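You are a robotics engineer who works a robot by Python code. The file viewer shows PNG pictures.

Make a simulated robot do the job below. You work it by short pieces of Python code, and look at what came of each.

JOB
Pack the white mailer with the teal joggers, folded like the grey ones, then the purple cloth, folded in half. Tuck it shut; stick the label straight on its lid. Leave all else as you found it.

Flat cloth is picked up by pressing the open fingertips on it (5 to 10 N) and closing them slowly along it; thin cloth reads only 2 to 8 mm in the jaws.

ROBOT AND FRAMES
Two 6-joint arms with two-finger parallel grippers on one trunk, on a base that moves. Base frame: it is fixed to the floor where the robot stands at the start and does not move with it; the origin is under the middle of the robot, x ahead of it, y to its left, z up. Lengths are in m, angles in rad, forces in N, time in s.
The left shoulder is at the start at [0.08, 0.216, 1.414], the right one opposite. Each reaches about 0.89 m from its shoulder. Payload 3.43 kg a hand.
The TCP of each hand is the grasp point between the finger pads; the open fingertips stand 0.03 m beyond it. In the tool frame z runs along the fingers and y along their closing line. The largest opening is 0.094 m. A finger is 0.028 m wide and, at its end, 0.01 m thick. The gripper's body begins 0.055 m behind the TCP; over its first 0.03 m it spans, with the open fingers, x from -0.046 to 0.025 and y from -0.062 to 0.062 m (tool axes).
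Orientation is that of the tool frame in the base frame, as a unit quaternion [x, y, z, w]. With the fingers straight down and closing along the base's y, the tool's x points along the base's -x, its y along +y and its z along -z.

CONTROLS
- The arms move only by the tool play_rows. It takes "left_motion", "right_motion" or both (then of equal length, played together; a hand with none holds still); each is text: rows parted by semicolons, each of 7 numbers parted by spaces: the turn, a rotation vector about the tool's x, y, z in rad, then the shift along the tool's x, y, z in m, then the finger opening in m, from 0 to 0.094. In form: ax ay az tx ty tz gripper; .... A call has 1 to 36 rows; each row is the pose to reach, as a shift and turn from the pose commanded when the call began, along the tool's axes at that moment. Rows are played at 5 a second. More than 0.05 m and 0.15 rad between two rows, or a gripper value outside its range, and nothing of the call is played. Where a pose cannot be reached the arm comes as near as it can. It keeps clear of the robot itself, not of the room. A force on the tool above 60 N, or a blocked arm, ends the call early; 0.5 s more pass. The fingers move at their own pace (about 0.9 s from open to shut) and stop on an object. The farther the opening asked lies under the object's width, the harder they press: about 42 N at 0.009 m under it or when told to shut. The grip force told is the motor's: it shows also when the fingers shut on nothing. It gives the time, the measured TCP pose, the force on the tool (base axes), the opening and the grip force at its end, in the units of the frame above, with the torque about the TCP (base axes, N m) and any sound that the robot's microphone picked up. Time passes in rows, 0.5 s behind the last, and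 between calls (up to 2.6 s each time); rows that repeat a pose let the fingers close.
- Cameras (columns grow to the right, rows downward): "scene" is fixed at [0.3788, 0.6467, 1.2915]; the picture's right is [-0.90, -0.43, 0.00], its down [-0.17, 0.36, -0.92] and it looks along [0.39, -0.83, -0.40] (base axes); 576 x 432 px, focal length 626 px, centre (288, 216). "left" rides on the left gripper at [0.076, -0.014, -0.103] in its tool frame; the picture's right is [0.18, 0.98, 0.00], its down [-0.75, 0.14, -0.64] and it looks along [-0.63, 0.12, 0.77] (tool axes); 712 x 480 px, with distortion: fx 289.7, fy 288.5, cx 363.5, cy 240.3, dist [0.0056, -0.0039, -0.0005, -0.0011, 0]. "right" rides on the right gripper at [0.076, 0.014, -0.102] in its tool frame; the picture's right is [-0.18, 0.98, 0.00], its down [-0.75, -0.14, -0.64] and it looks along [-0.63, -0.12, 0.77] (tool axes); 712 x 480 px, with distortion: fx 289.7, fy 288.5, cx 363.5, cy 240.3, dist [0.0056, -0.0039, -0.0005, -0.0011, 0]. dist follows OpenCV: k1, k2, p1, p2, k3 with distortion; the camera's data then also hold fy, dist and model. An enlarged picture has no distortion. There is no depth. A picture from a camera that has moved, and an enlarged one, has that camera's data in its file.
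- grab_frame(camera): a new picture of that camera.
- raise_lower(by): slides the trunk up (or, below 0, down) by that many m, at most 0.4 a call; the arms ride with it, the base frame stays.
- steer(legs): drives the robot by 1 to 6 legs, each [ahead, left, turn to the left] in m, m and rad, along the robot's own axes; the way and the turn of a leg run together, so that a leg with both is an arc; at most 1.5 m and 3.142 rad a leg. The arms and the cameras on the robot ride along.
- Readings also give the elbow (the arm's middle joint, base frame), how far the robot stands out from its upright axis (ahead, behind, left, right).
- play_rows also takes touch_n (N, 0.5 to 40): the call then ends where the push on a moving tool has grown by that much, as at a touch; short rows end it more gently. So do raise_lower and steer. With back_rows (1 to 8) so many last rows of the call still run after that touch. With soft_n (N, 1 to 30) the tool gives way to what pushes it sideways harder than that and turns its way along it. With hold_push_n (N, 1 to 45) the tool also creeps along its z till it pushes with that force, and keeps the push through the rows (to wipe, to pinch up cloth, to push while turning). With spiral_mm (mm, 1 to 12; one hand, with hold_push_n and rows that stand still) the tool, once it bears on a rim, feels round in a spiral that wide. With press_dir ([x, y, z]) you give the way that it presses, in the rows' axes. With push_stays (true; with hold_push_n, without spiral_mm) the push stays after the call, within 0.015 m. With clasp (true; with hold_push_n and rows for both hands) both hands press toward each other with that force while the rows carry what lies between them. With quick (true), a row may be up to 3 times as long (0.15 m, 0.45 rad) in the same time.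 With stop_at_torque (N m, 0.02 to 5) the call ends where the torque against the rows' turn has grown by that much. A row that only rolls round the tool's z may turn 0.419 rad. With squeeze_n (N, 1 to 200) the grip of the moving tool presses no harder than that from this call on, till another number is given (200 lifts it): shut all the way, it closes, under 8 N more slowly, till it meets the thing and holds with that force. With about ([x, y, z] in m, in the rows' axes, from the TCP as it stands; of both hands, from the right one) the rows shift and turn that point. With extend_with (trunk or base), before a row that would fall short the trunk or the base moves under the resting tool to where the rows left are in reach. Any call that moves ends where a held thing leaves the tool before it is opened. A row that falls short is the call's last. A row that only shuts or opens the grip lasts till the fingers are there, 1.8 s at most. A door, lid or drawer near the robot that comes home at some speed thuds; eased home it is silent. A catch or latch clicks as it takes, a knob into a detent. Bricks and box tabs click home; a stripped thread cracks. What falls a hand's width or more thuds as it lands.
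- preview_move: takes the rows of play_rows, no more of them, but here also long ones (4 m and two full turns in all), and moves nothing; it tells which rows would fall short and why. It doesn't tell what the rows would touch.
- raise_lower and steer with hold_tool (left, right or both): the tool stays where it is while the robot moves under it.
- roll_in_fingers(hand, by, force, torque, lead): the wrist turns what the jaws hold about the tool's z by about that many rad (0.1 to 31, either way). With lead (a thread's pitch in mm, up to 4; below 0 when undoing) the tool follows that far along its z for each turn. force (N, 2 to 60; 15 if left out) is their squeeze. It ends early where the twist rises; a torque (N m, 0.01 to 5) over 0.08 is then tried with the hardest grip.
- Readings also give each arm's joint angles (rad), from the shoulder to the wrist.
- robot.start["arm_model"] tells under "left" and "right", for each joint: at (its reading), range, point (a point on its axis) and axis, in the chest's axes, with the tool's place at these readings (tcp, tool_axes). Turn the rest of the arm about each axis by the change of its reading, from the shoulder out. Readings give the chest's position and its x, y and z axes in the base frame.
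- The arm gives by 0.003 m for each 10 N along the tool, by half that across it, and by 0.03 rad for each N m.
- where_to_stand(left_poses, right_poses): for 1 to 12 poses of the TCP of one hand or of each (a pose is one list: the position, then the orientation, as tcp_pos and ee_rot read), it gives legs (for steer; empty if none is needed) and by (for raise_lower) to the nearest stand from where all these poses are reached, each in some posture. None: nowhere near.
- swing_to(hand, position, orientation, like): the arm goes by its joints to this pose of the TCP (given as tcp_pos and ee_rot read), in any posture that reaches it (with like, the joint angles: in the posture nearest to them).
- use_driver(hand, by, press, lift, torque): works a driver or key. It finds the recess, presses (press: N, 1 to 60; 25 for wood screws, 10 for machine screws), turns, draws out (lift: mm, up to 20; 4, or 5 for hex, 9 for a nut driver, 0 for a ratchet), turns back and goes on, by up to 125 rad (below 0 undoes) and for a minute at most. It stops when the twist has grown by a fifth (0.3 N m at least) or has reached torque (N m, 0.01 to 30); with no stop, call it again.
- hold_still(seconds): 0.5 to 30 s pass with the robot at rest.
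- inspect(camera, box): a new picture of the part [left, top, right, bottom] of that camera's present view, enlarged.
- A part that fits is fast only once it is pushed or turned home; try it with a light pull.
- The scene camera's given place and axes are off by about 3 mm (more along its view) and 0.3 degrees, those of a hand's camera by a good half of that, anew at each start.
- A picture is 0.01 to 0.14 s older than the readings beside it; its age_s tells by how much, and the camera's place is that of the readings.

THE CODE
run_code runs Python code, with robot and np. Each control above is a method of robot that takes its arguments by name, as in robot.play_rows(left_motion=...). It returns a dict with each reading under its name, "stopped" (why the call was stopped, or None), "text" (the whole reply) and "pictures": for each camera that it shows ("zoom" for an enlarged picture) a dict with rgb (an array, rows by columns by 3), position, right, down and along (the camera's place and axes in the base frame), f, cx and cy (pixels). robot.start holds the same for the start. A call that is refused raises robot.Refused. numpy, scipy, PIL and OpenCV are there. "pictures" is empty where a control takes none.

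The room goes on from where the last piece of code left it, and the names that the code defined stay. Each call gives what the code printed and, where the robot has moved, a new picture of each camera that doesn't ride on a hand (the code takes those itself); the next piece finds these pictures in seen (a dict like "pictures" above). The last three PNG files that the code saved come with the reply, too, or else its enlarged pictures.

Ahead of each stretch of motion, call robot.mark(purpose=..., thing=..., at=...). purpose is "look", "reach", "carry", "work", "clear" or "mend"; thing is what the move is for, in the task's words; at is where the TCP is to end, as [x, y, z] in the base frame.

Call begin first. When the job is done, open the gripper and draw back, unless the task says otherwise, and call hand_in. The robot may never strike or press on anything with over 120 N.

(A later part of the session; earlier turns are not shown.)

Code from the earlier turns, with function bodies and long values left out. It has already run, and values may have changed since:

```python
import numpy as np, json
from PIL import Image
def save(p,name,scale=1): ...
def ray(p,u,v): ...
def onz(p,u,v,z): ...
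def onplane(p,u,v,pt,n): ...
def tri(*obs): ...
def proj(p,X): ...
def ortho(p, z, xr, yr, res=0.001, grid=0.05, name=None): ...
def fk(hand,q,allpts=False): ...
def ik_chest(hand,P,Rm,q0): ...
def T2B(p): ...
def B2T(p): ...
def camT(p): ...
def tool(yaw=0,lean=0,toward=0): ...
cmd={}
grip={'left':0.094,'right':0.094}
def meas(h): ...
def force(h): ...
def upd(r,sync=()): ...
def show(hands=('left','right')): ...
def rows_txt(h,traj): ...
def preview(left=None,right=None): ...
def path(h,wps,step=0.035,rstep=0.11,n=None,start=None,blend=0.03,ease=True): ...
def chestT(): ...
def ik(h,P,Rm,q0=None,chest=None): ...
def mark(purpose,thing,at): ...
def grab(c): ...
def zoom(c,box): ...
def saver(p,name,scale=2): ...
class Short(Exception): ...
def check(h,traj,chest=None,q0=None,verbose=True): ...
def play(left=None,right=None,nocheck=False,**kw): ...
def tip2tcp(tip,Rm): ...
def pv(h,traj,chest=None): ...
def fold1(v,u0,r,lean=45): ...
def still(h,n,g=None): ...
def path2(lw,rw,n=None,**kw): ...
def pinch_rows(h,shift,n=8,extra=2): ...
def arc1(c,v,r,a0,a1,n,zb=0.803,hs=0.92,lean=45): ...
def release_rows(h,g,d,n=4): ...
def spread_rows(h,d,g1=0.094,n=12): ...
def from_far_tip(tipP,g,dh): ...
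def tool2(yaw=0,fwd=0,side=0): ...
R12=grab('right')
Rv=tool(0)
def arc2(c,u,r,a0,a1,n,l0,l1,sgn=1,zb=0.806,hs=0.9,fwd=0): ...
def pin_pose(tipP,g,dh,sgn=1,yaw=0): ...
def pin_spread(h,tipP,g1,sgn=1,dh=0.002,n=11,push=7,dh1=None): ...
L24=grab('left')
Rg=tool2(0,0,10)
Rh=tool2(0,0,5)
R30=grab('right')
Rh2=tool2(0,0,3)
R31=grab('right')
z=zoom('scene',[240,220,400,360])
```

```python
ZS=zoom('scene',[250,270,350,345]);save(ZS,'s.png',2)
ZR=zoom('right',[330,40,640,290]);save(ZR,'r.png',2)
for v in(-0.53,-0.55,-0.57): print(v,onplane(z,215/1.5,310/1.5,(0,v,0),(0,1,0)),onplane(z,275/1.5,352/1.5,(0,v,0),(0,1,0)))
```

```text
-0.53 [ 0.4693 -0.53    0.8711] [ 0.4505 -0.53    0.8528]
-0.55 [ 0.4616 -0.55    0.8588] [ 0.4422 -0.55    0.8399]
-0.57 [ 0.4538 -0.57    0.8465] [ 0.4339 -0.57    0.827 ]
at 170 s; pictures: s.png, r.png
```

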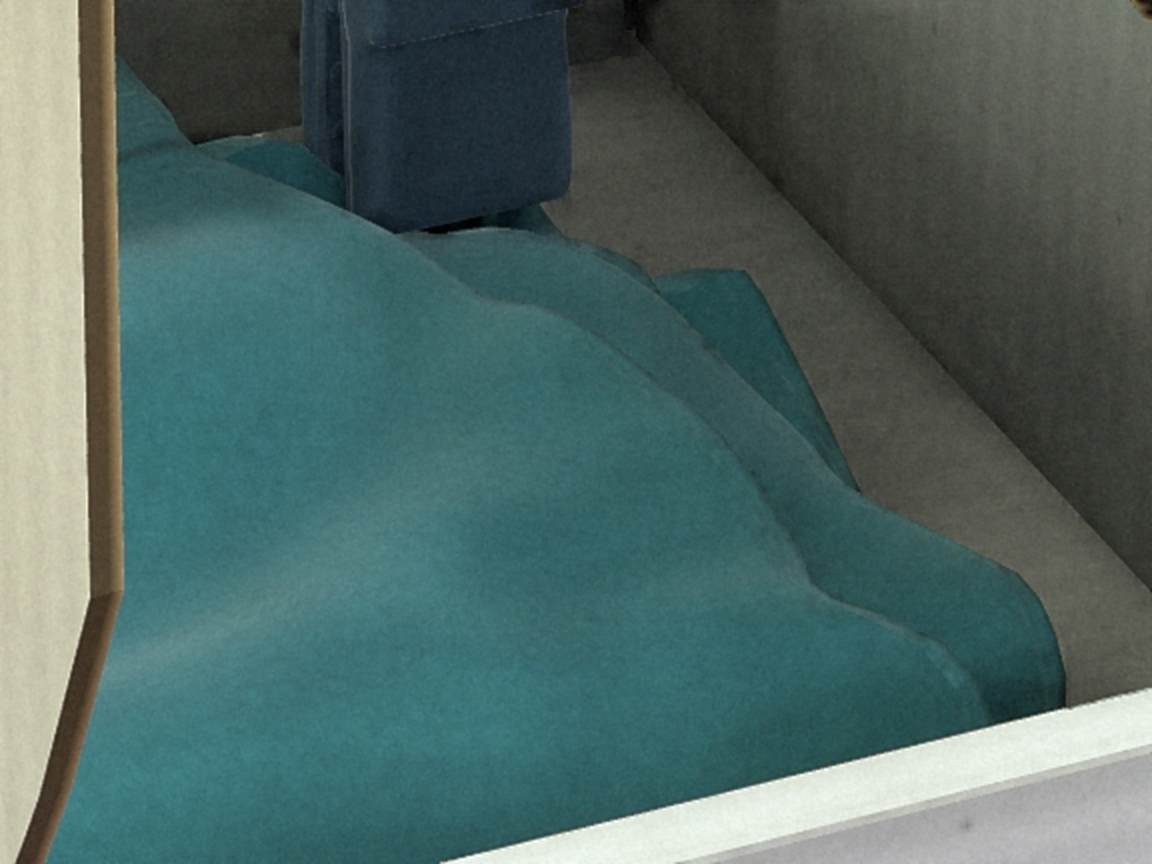

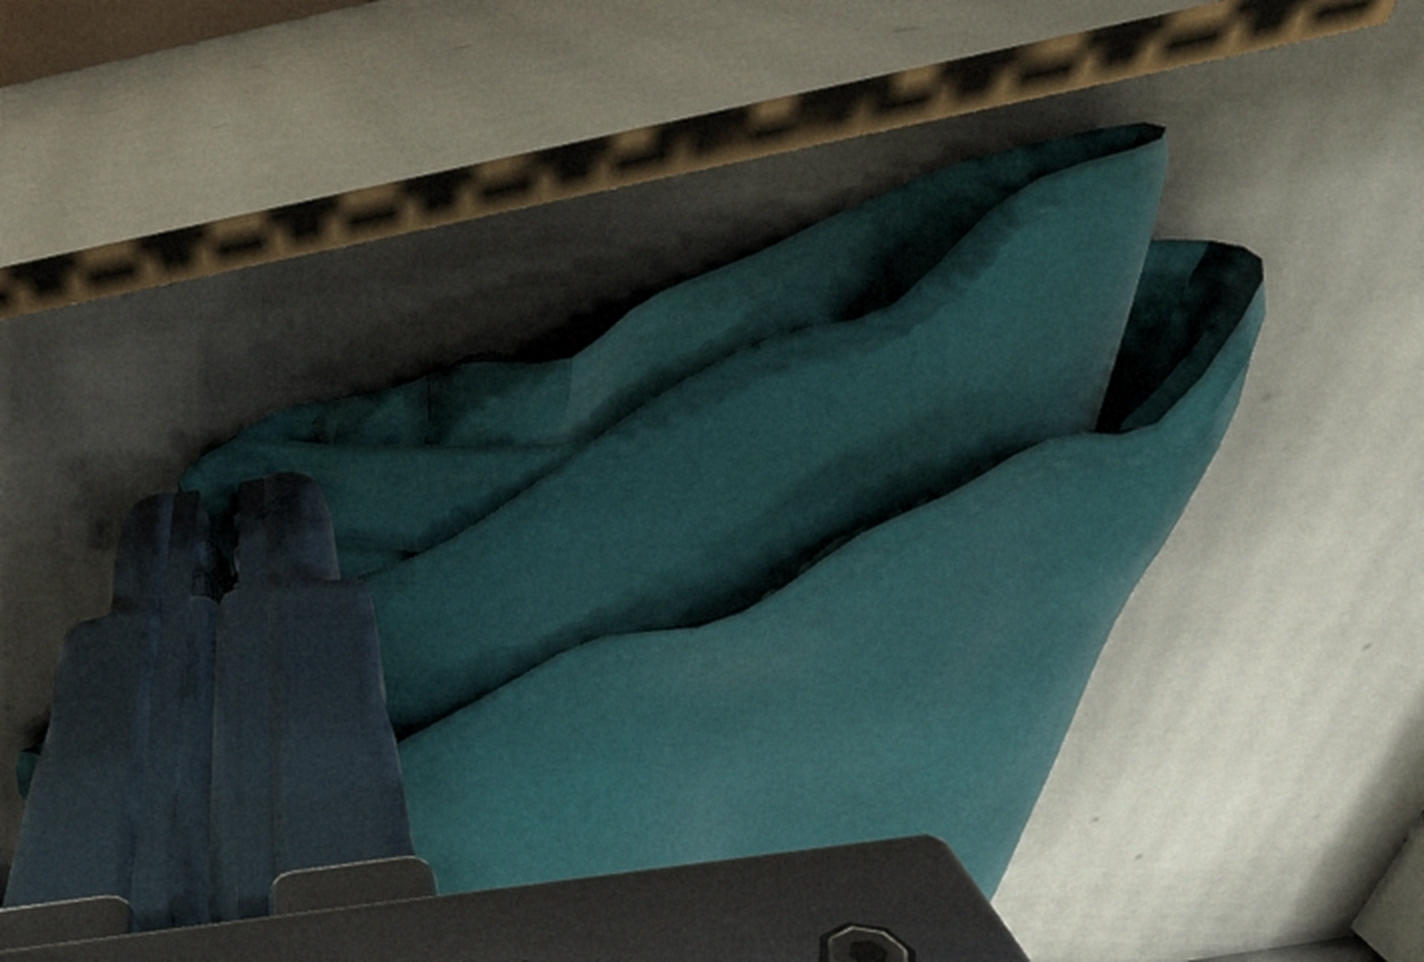

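```python
cmd['right']=meas('right');P,Rm=cmd['right'];grip['right']=0.004
Rg=tool2(0,0,-11)
mark('mend','teal joggers',(0.475,-0.47,0.838))
tr=[(P+[0,0,-0.004],Rm,0.004),(P+[0,0,-0.006],Rm,0.014),(P+[0,0,-0.006],Rm,0.022),(P+[0,0,-0.004],Rm,0.022)]
tr+=path('right',[(P+[0,0,0.035],Rv,0.024),((0.445,-0.53,0.905),Rv,0.04),((0.468,-0.468,0.885),Rg,0.04)],start=tr[-1],step=0.022,blend=0.012)
play(right=tr)
R32=grab('right');z=zoom('right',[120,0,500,290]);save(z,'r.png',2)
ortho(R32,0.812,(0.36,0.58),(-0.66,-0.38),res=0.0003,grid=0.02,name='o1.png');
z=zoom('scene',[240,220,400,360]);save(z,'s.png',1.5)
```

```text
>> ["right joints allow a turn about the tool's z of: [2.618, -3.142]"]
right P [ 0.4682 -0.4679  0.8846] dcmd [ 0.0002  0.0001 -0.0004] dR 0.001 z [-0.   -0.19 -0.98] y [-0.    0.98 -0.19] F [-1.3  0.3  0.3] gap 0.0398 0.1 q [-0.28  0.3   1.34 -0.19 -1.7   0.26]
t 174.0 stopped None chest [-0.0575 -0.3408  1.4331] hdg 0.2 {}
at 174 s; pictures: scene, r.png, o1.png, s.png
```

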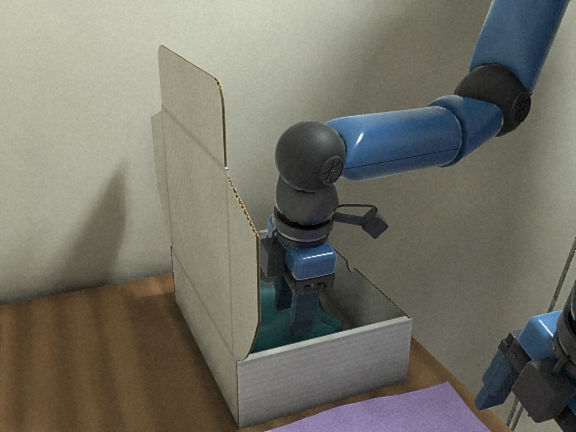

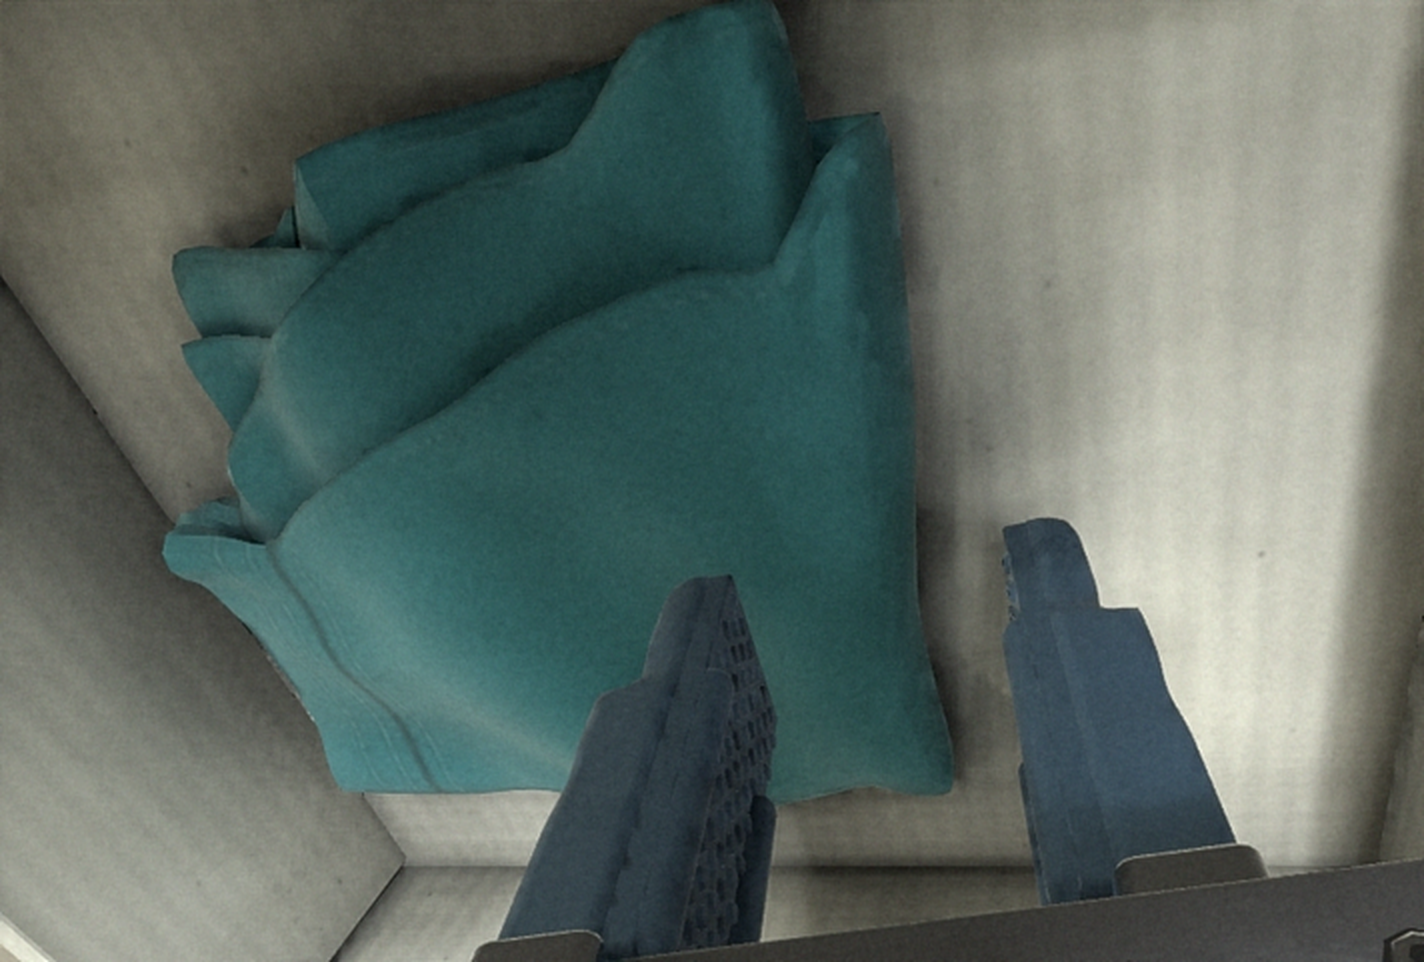

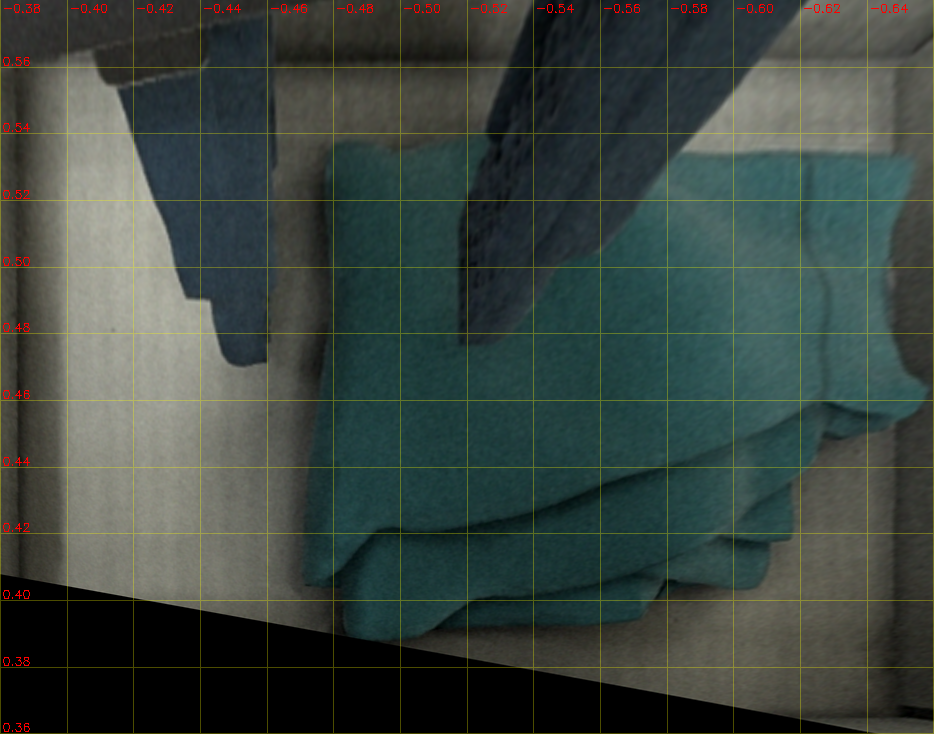

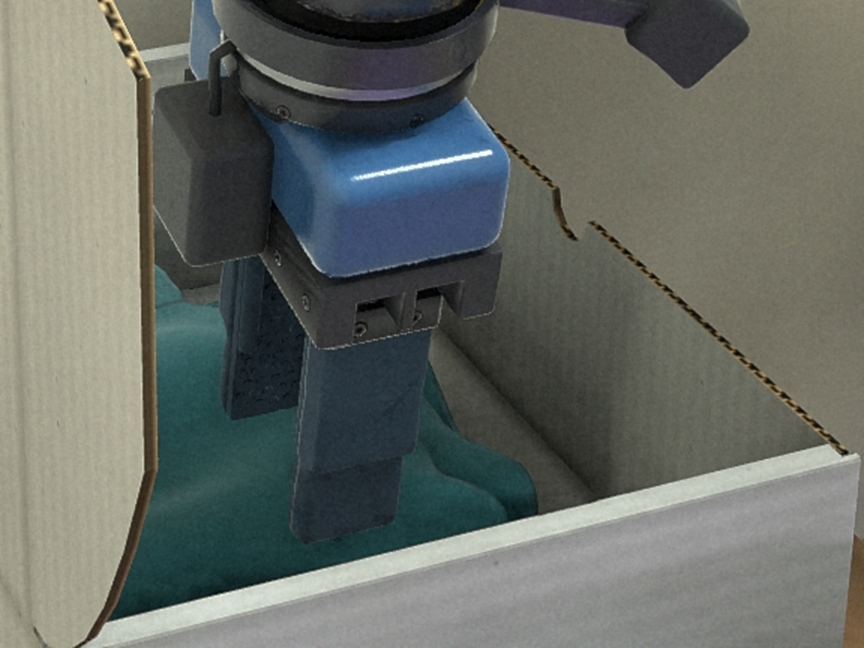

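```python
cmd['right']=meas('right')
Rg=tool2(0,0,-12)
play(right=path('right',[(tip2tcp((0.47,-0.483,0.83),Rg),Rg,0.036),(tip2tcp((0.47,-0.486,0.812),Rg),Rg,0.036)],step=0.012,blend=0.004),quiet=True)
play(right=still('right',7),hold_push_n=6)
P,Rm=meas('right');print('tips',P+0.03*Rm[:,2], 'outer',P+0.03*Rm[:,2]+0.018*Rm[:,1])
z=zoom('right',[230,70,490,260]);save(z,'r0.png',1.5)
```

```text
>> ['left_mean force: [-0.35, 0.44, -2.16]', 'right_mean force: [-0.54, -0.01, 4.19]', "right joints allow a turn about the tool's z of: [2.618, -3.142]"]
right P [ 0.4695 -0.4796  0.8398] dcmd [0. 0. 0.] dR 0.000 z [-0.   -0.21 -0.98] y [-0.    0.98 -0.21] F [-0.2  0.9  4.9] gap 0.0367 0.0 q [-0.26  0.32  1.18 -0.2  -1.55  0.27]
t 177.1 stopped None chest [-0.0579 -0.3405  1.4331] hdg 0.2 {}
tips [ 0.4695 -0.4859  0.8105] outer [ 0.4695 -0.4683  0.8067]
at 177 s; pictures: scene, r0.png
```

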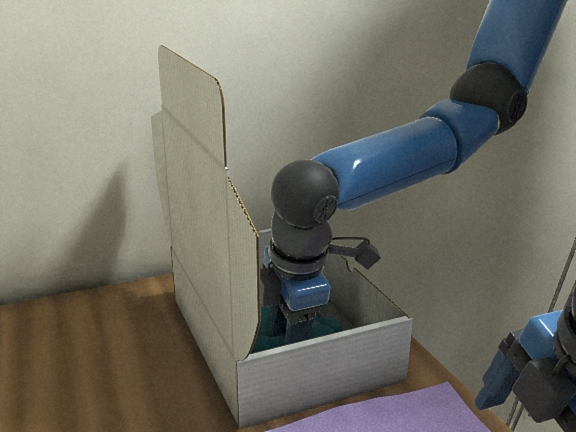

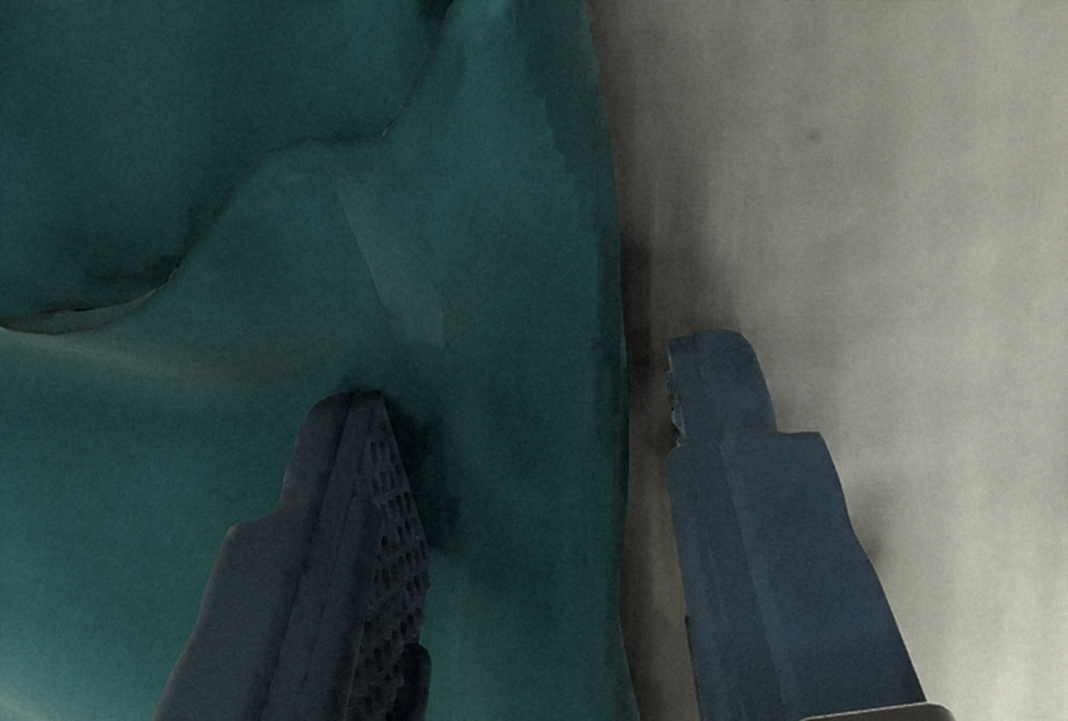

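```python
play(right=pinch_rows('right',(0,-0.011,-0.001),n=7,extra=3),hold_push_n=5)
z=zoom('right',[230,70,490,260]);save(z,'r0.png',1.5)
cmd['right']=meas('right');P,Rm=cmd['right'];t0=P+0.03*Rm[:,2]
Rh=tool2(0,0,-5)
play(right=path('right',[(tip2tcp(t0+[0,0.008,0.016],Rg),Rg,0),(tip2tcp(t0+[0,0.045,0.02],Rh),Rh,0)],step=0.009,blend=0.004))
R33=grab('right');z=zoom('right',[60,0,480,290]);save(z,'r.png',2)
ortho(R33,0.812,(0.36,0.58),(-0.66,-0.38),res=0.0003,grid=0.02,name='o1.png');
```

```text
>> ['left_mean force: [-0.33, 0.46, -2.15]', 'right_mean force: [-2.37, 2.12, 5.13]', "right joints allow a turn about the tool's z of: [2.618, -3.142]"]
right P [ 0.4703 -0.4893  0.8426] dcmd [0. 0. 0.] dR 0.000 z [ 0.   -0.21 -0.98] y [ 0.    0.98 -0.21] F [0.  3.1 4.9] gap 0.0077 9.9 q [-0.24  0.31  1.2  -0.2  -1.56  0.25]
t 179.4 stopped None chest [-0.0581 -0.3404  1.4331] hdg 0.2 {}
>> ["right joints allow a turn about the tool's z of: [2.618, -3.142]"]
right P [ 0.4699 -0.4489  0.8607] dcmd [-0.0005 -0.0011 -0.0024] dR 0.009 z [-0.01 -0.08 -1.  ] y [-0.01  1.   -0.08] F [ 0.3 -2.7 -2.1] gap 0.0067 5.8 q [-0.27  0.31  1.26 -0.08 -1.61  0.26]
t 181.2 stopped None chest [-0.0574 -0.3408  1.4331] hdg 0.2 {}
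at 181 s; pictures: scene, r0.png, r.png, o1.png
```

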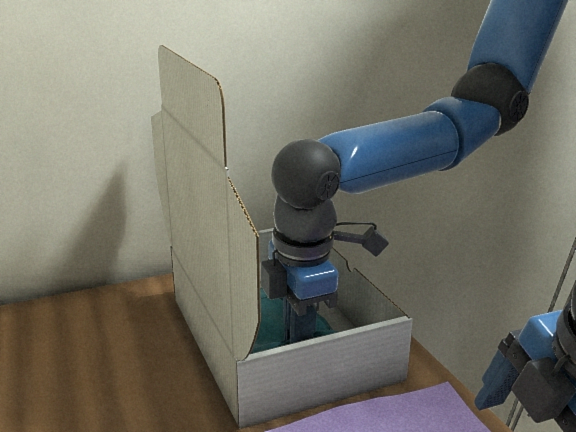

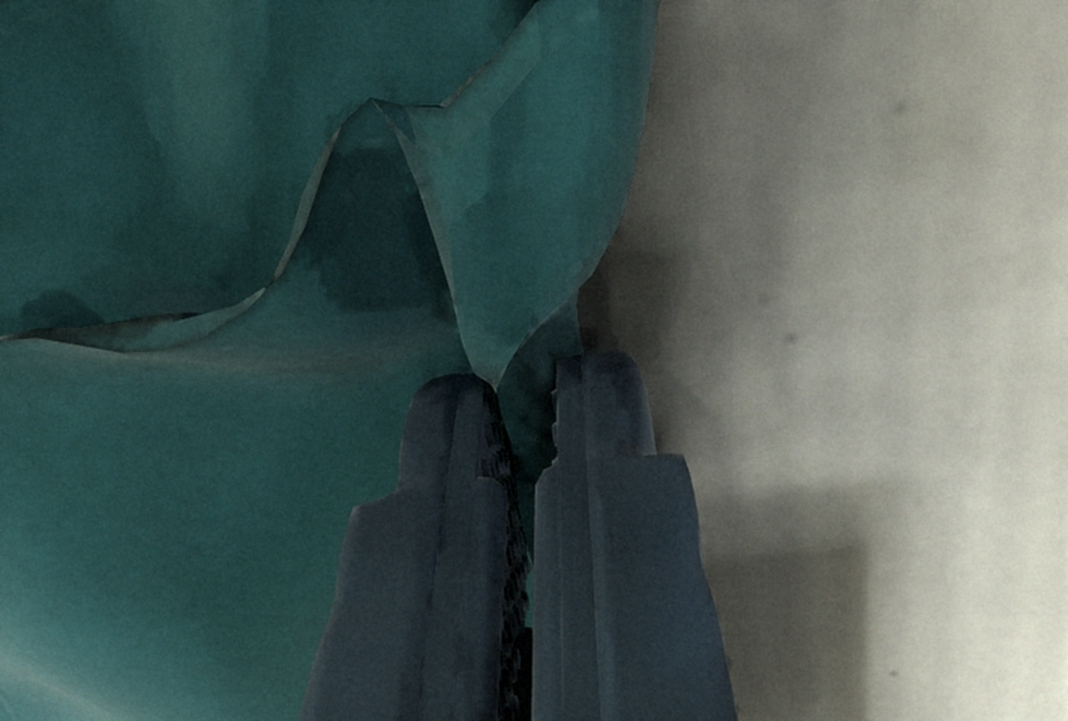

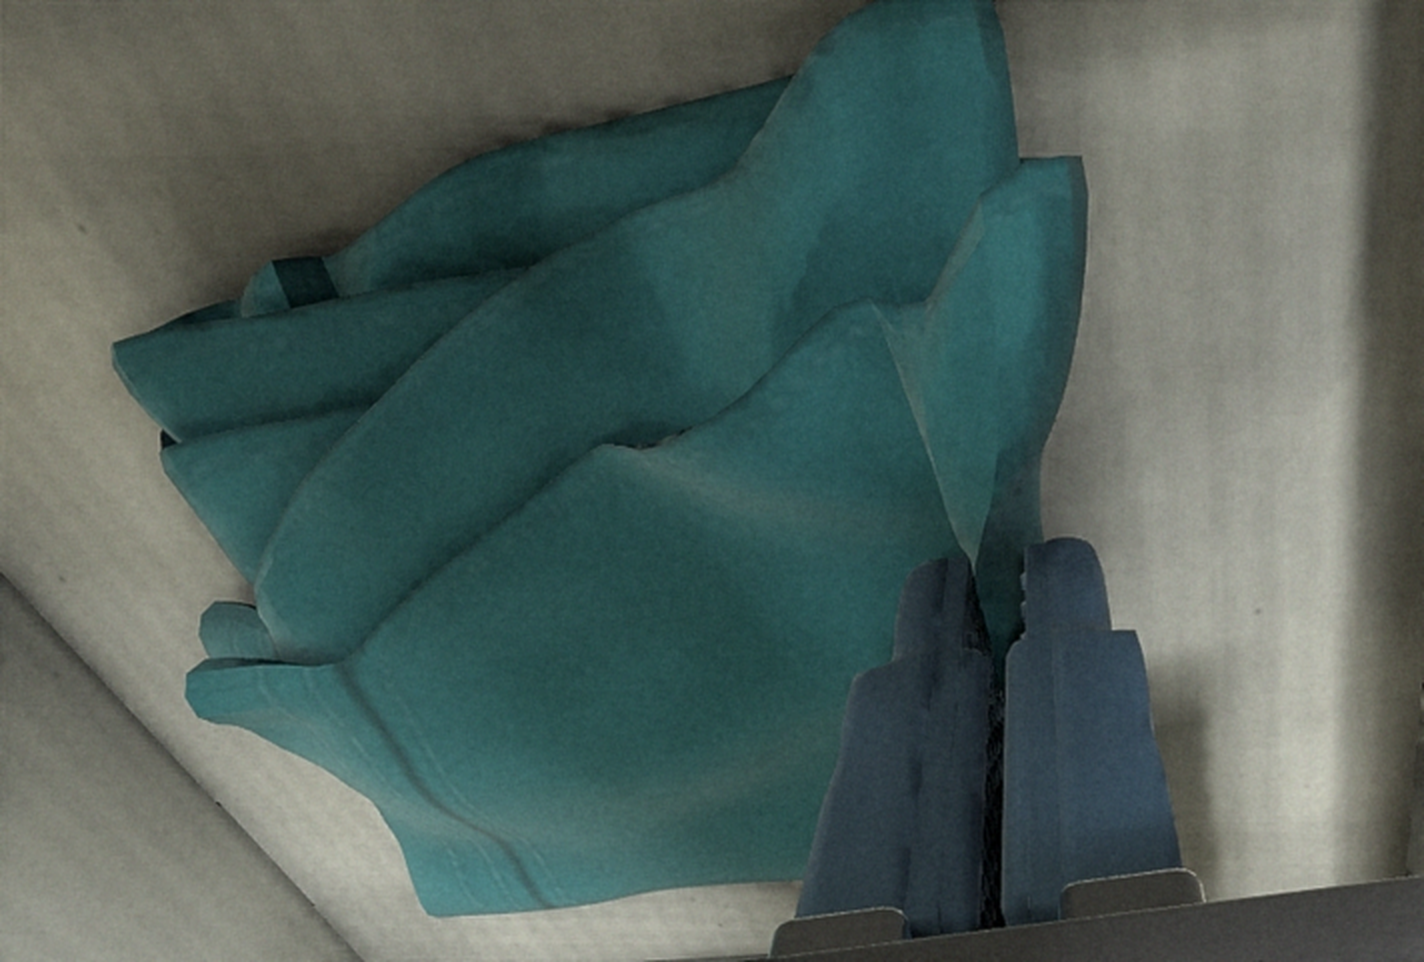

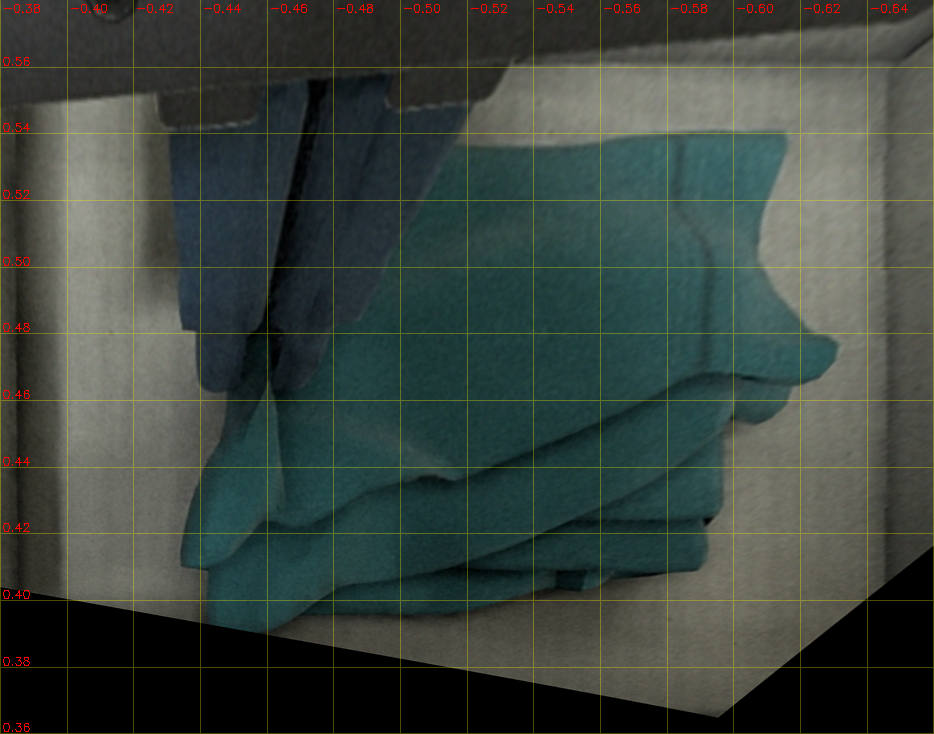

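```python
cmd['right']=meas('right');P,Rm=cmd['right'];t0=P+0.03*Rm[:,2];print(t0)
tr=path('right',[(tip2tcp(t0+[0,0.010,0],Rv),Rv,0),(tip2tcp((0.47,t0[1]+0.013,0.819),Rv),Rv,0)],step=0.006,blend=0.003)
P=tr[-1][0]
tr+=[(P+[0,0.003,0],Rv,0.013),(P+[0,0.007,0],Rv,0.022),(P+[0,0.011,0],Rv,0.03),(P+[0,0.011,0.004],Rv,0.03)]
play(right=tr,quiet=True)
mark('clear','teal joggers',(0.44,-0.48,0.95))
play(right=path('right',[(P+[0,0.011,0.045],Rv,0.03),((0.435,-0.485,0.95),tool2(0,2,0),0.06)],step=0.025,blend=0.012))
R34=grab('right');z=zoom('right',[140,0,520,290]);save(z,'r.png',2)
ortho(R34,0.815,(0.36,0.58),(-0.66,-0.38),res=0.0003,grid=0.02,name='o1.png');
z=zoom('scene',[240,220,400,360]);save(z,'s.png',1.5)
```

```text
[ 0.4697 -0.4514  0.8308]
>> ["right joints allow a turn about the tool's z of: [2.793, -3.142]"]
right P [ 0.4346 -0.4847  0.9502] dcmd [-0.0004  0.0003  0.0002] dR 0.004 z [ 0.04 -0.   -1.  ] y [ 0.  1. -0.] F [ 2.5 -1.1 -1.2] gap 0.06 0.0 q [-0.17  0.17  1.74 -0.01 -1.88  0.18]
t 185.2 stopped None chest [-0.0574 -0.3409  1.4331] hdg 0.2 {}
at 185 s; pictures: scene, r.png, o1.png, s.png
```

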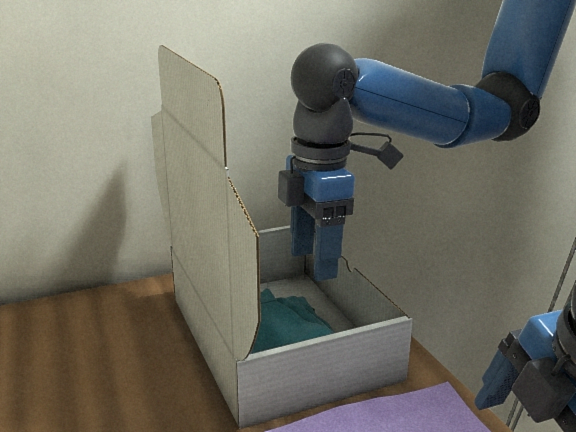

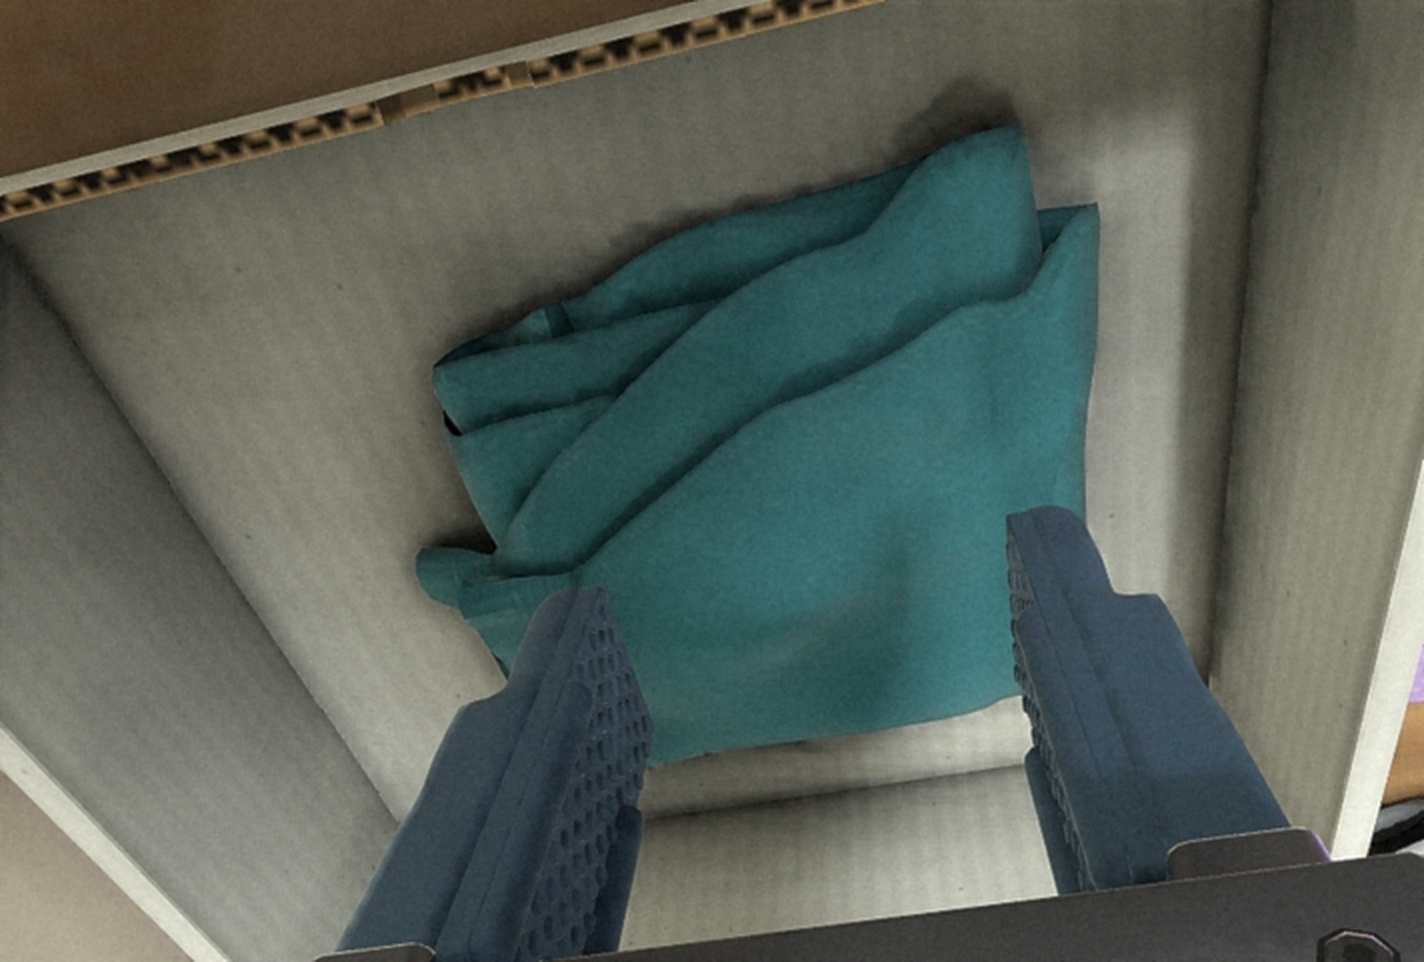

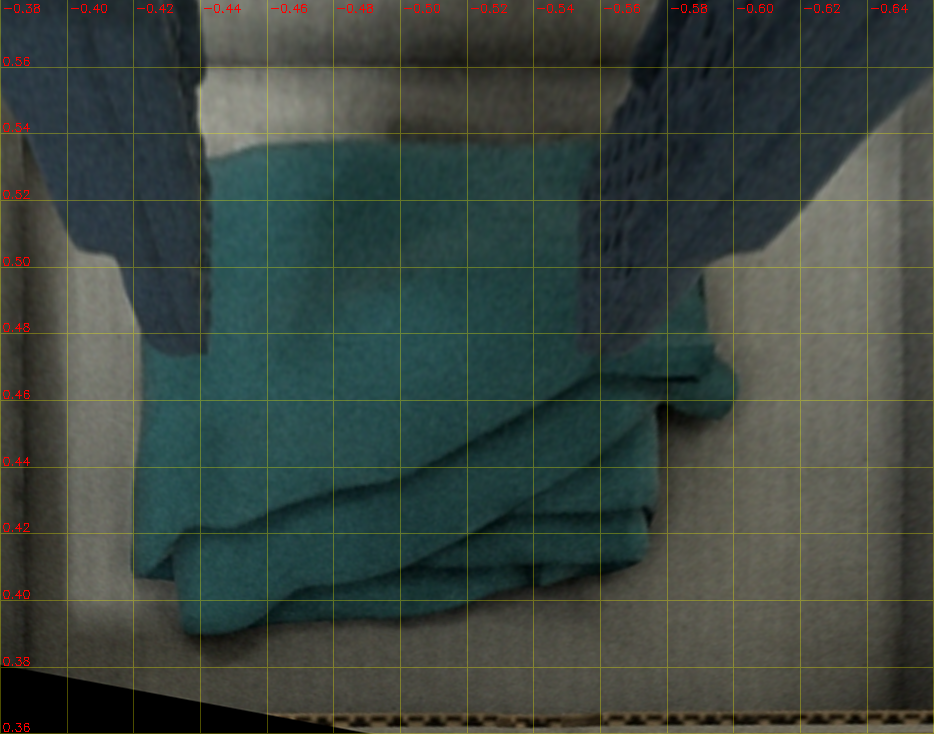

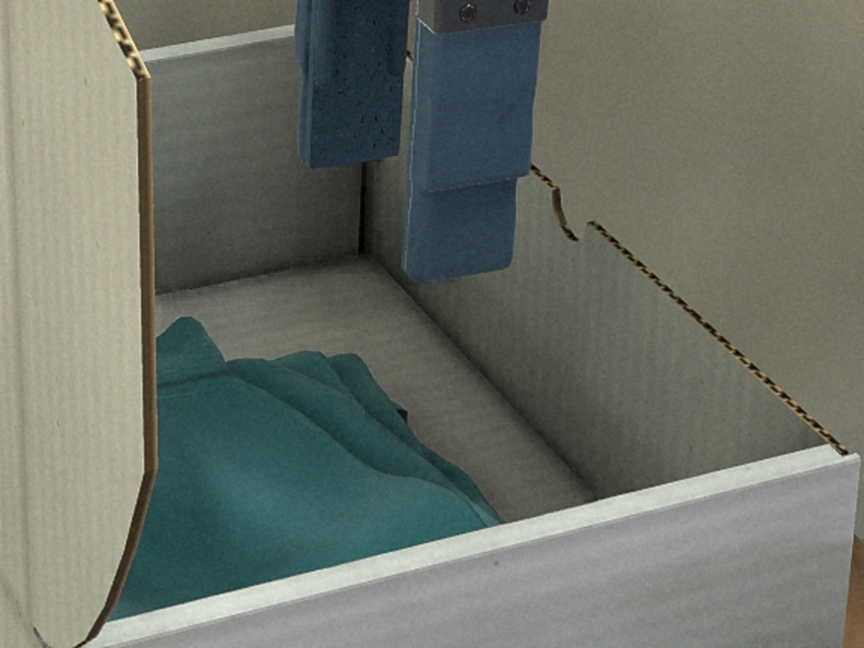

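```python
print('near right',onz(R12,118/1.5,55/1.5,0.804),'near left',onz(L24,795/1.5,68/1.5,0.804))
RL=tool(-90);RR=tool(90)
mark('reach','purple cloth',(0.444,-0.318,0.835))
cmd['left']=meas('left');cmd['right']=meas('right')
mv=path2([((0.446,-0.133,0.885),RL,0.04)],[((0.44,-0.34,0.95),tool2(70,2,0),0.045),((0.443,-0.318,0.92),RR,0.04),((0.443,-0.318,0.885),RR,0.04)],blend=0.015)
check('left',mv['left']);check('right',mv['right']);preview(**mv)
print([ (round(t[0][1],3),round(t[0][2],3)) for t in mv['right']])
```

```text
near right [ 0.3163 -0.3461  0.804 ] near left [ 0.317  -0.0989  0.804 ]
left n 17 err 0.0000 margins [1.76 1.18 0.78 2.54 0.18 1.45] maxdq 0.1 elbow [ 0.07 -0.13  1.07] [ 0.13 -0.12  1.08]
right n 17 err 0.0000 margins [1.35 1.33 0.83 2.85 0.13 1.95] maxdq 0.1 elbow [ 0.12 -0.54  1.08] [ 0.17 -0.48  1.11]
every row is in reach
[(np.float64(-0.48), np.float64(0.95)), (np.float64(-0.469), np.float64(0.95)), (np.float64(-0.456), np.float64(0.95)), (np.float64(-0.443), np.float64(0.95)), (np.float64(-0.43), np.float64(0.95)), (np.float64(-0.417), np.float64(0.95)), (np.float64(-0.404), np.float64(0.95)), (np.float64(-0.392), np.float64(0.95)), (np.float64(-0.379), np.float64(0.95)), (np.float64(-0.366), np.float64(0.95)), (np.float64(-0.353), np.float64(0.95)), (np.float64(-0.341), np.float64(0.949)), (np.float64(-0.333), np.float64(0.941)), (np.float64(-0.326), np.float64(0.932)), (np.float64(-0.32), np.float64(0.921)), (np.float64(-0.318), np.float64(0.897)), (np.float64(-0.318), np.float64(0.885))]
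at 185 s; pictures: scene
```

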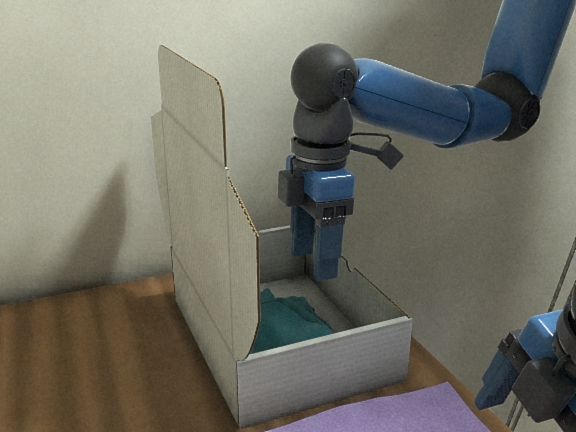

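```python
play(**mv)
R35=grab('right');L35=grab('left');save(R35,'r.png',1.5)
a=ortho(L35,0.804,(0.29,0.6),(-0.38,-0.07),res=0.00045,grid=0.02);b=ortho(R35,0.804,(0.29,0.6),(-0.38,-0.07),res=0.00045,grid=0.02)
Image.fromarray(np.hstack([a,b])).save('o1.png')
```

```text
>> ["left joints allow a turn about the tool's z of: [1.396, -4.538]", "right joints allow a turn about the tool's z of: [4.014, -1.92]"]
left P [ 0.4459 -0.133   0.8849] dcmd [-0.0001  0.     -0.0001] dR 0.004 z [-0. -0. -1.] y [ 1. -0. -0.] F [-1.7 -0.8  0.1] gap 0.041 0.1 q [-0.02  0.19  1.52  0.   -1.71 -1.56]
right P [ 0.4434 -0.3181  0.8846] dcmd [ 0.0004 -0.0001 -0.0004] dR 0.006 z [-0.01 -0.   -1.  ] y [-1.    0.    0.01] F [-0.   0.8  2.4] gap 0.042 0.0 q [-0.51  0.37  1.26  0.   -1.63 -1.05]
t 189.0 stopped None chest [-0.0574 -0.341   1.4331] hdg 0.2 {}
at 189 s; pictures: scene, r.png, o1.png
```

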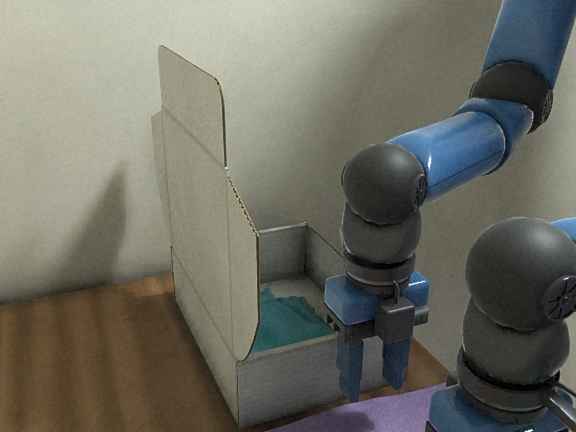

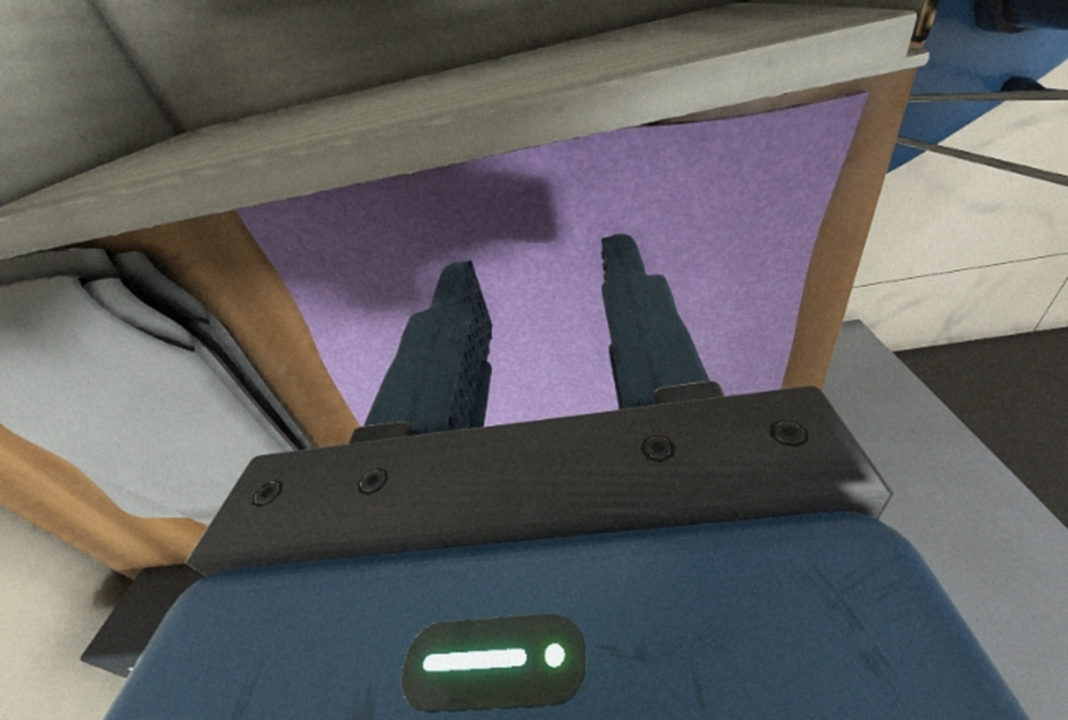

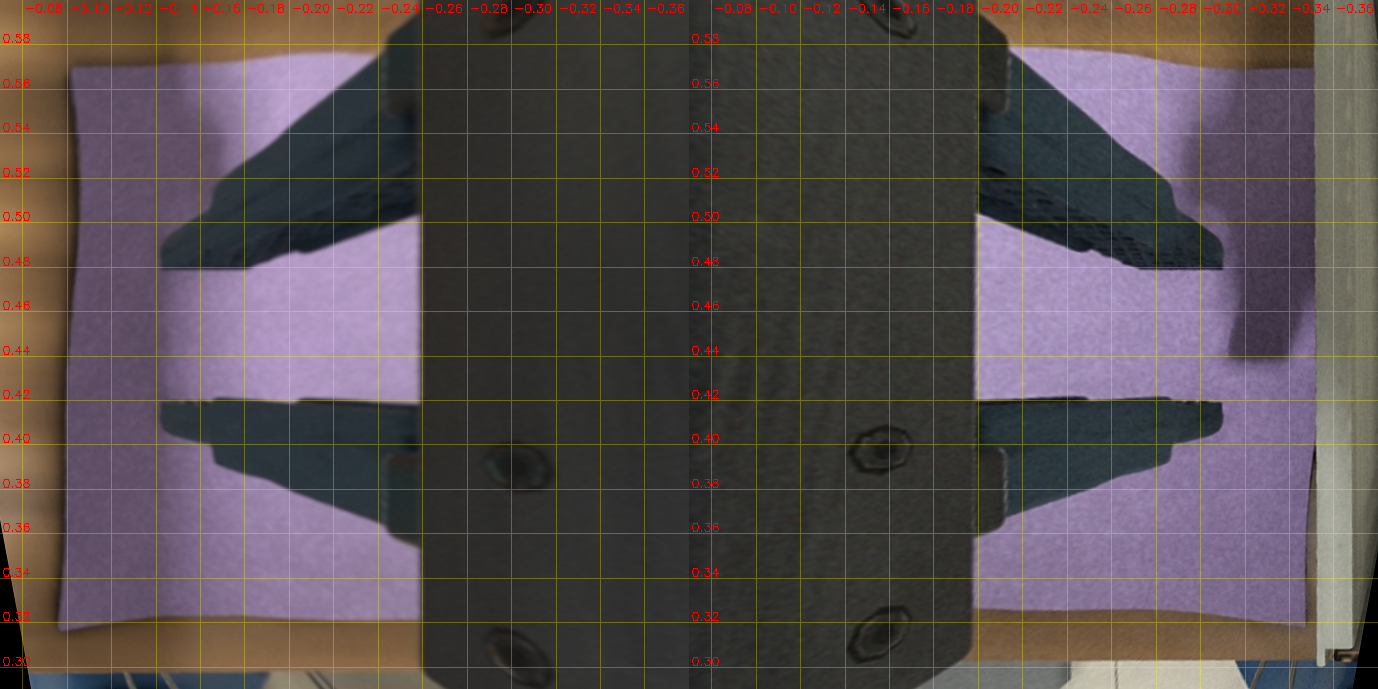

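```python
play(**path2([((0.4465,-0.133,0.840),RL,0.04)],[((0.4455,-0.318,0.841),RR,0.04)],step=0.018),quiet=True)
play(left=still('left',6),right=still('right',6),hold_push_n=7)
play(left=pinch_rows('left',(0,0.001,0),n=8,extra=3),right=pinch_rows('right',(0,-0.001,0),n=8,extra=3),hold_push_n=7)
a=zoom('left',[230,60,500,270]);b=zoom('right',[230,60,500,270]);save(a,'l.png',1.4);save(b,'r.png',1.4)
```

```text
>> ['left_mean force: [0.15, -1.01, 4.11]', 'right_mean force: [0.94, 0.36, 2.17]', "left joints allow a turn about the tool's z of: [1.396, -4.538]", "right joints allow a turn about the tool's z of: [4.014, -1.92]"]
left P [ 0.447  -0.133   0.8333] dcmd [0. 0. 0.] dR 0.000 z [ 0. -0. -1.] y [1. 0. 0.] F [-0.3 -1.1  7. ] gap 0.04 0.0 q [-0.02  0.2   1.33  0.   -1.53 -1.55]
right P [ 0.4453 -0.3182  0.8343] dcmd [0. 0. 0.] dR 0.000 z [-0. -0. -1.] y [-1.  0.  0.] F [ 1.  -0.7  4.9] gap 0.04 0.7 q [-0.51  0.4   1.05  0.   -1.45 -1.05]
t 192.1 stopped None chest [-0.0588 -0.3412  1.4331] hdg 0.1 {}
>> ['left_mean force: [1.7, -1.18, 7.19]', 'right_mean force: [-0.64, 1.95, 6.99]', "left joints allow a turn about the tool's z of: [1.396, -4.538]", "right joints allow a turn about the tool's z of: [4.014, -1.92]"]
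left P [ 0.4468 -0.1328  0.8331] dcmd [0. 0. 0.] dR 0.000 z [ 0.01 -0.   -1.  ] y [ 1.   -0.    0.01] F [-0.2 -3.2  8.9] gap 0.0063 8.6 q [-0.02  0.2   1.34  0.   -1.53 -1.56]
right P [ 0.4449 -0.3185  0.8339] dcmd [0. 0. 0.] dR 0.000 z [ 0.01  0.   -1.  ] y [-1.    0.   -0.01] F [1.2 2.3 5.8] gap 0.0065 6.2 q [-0.51  0.39  1.06 -0.   -1.45 -1.06]
t 200.9 stopped None chest [-0.0592 -0.3414  1.4331] hdg 0.2 {}
at 201 s; pictures: scene, l.png, r.png
```

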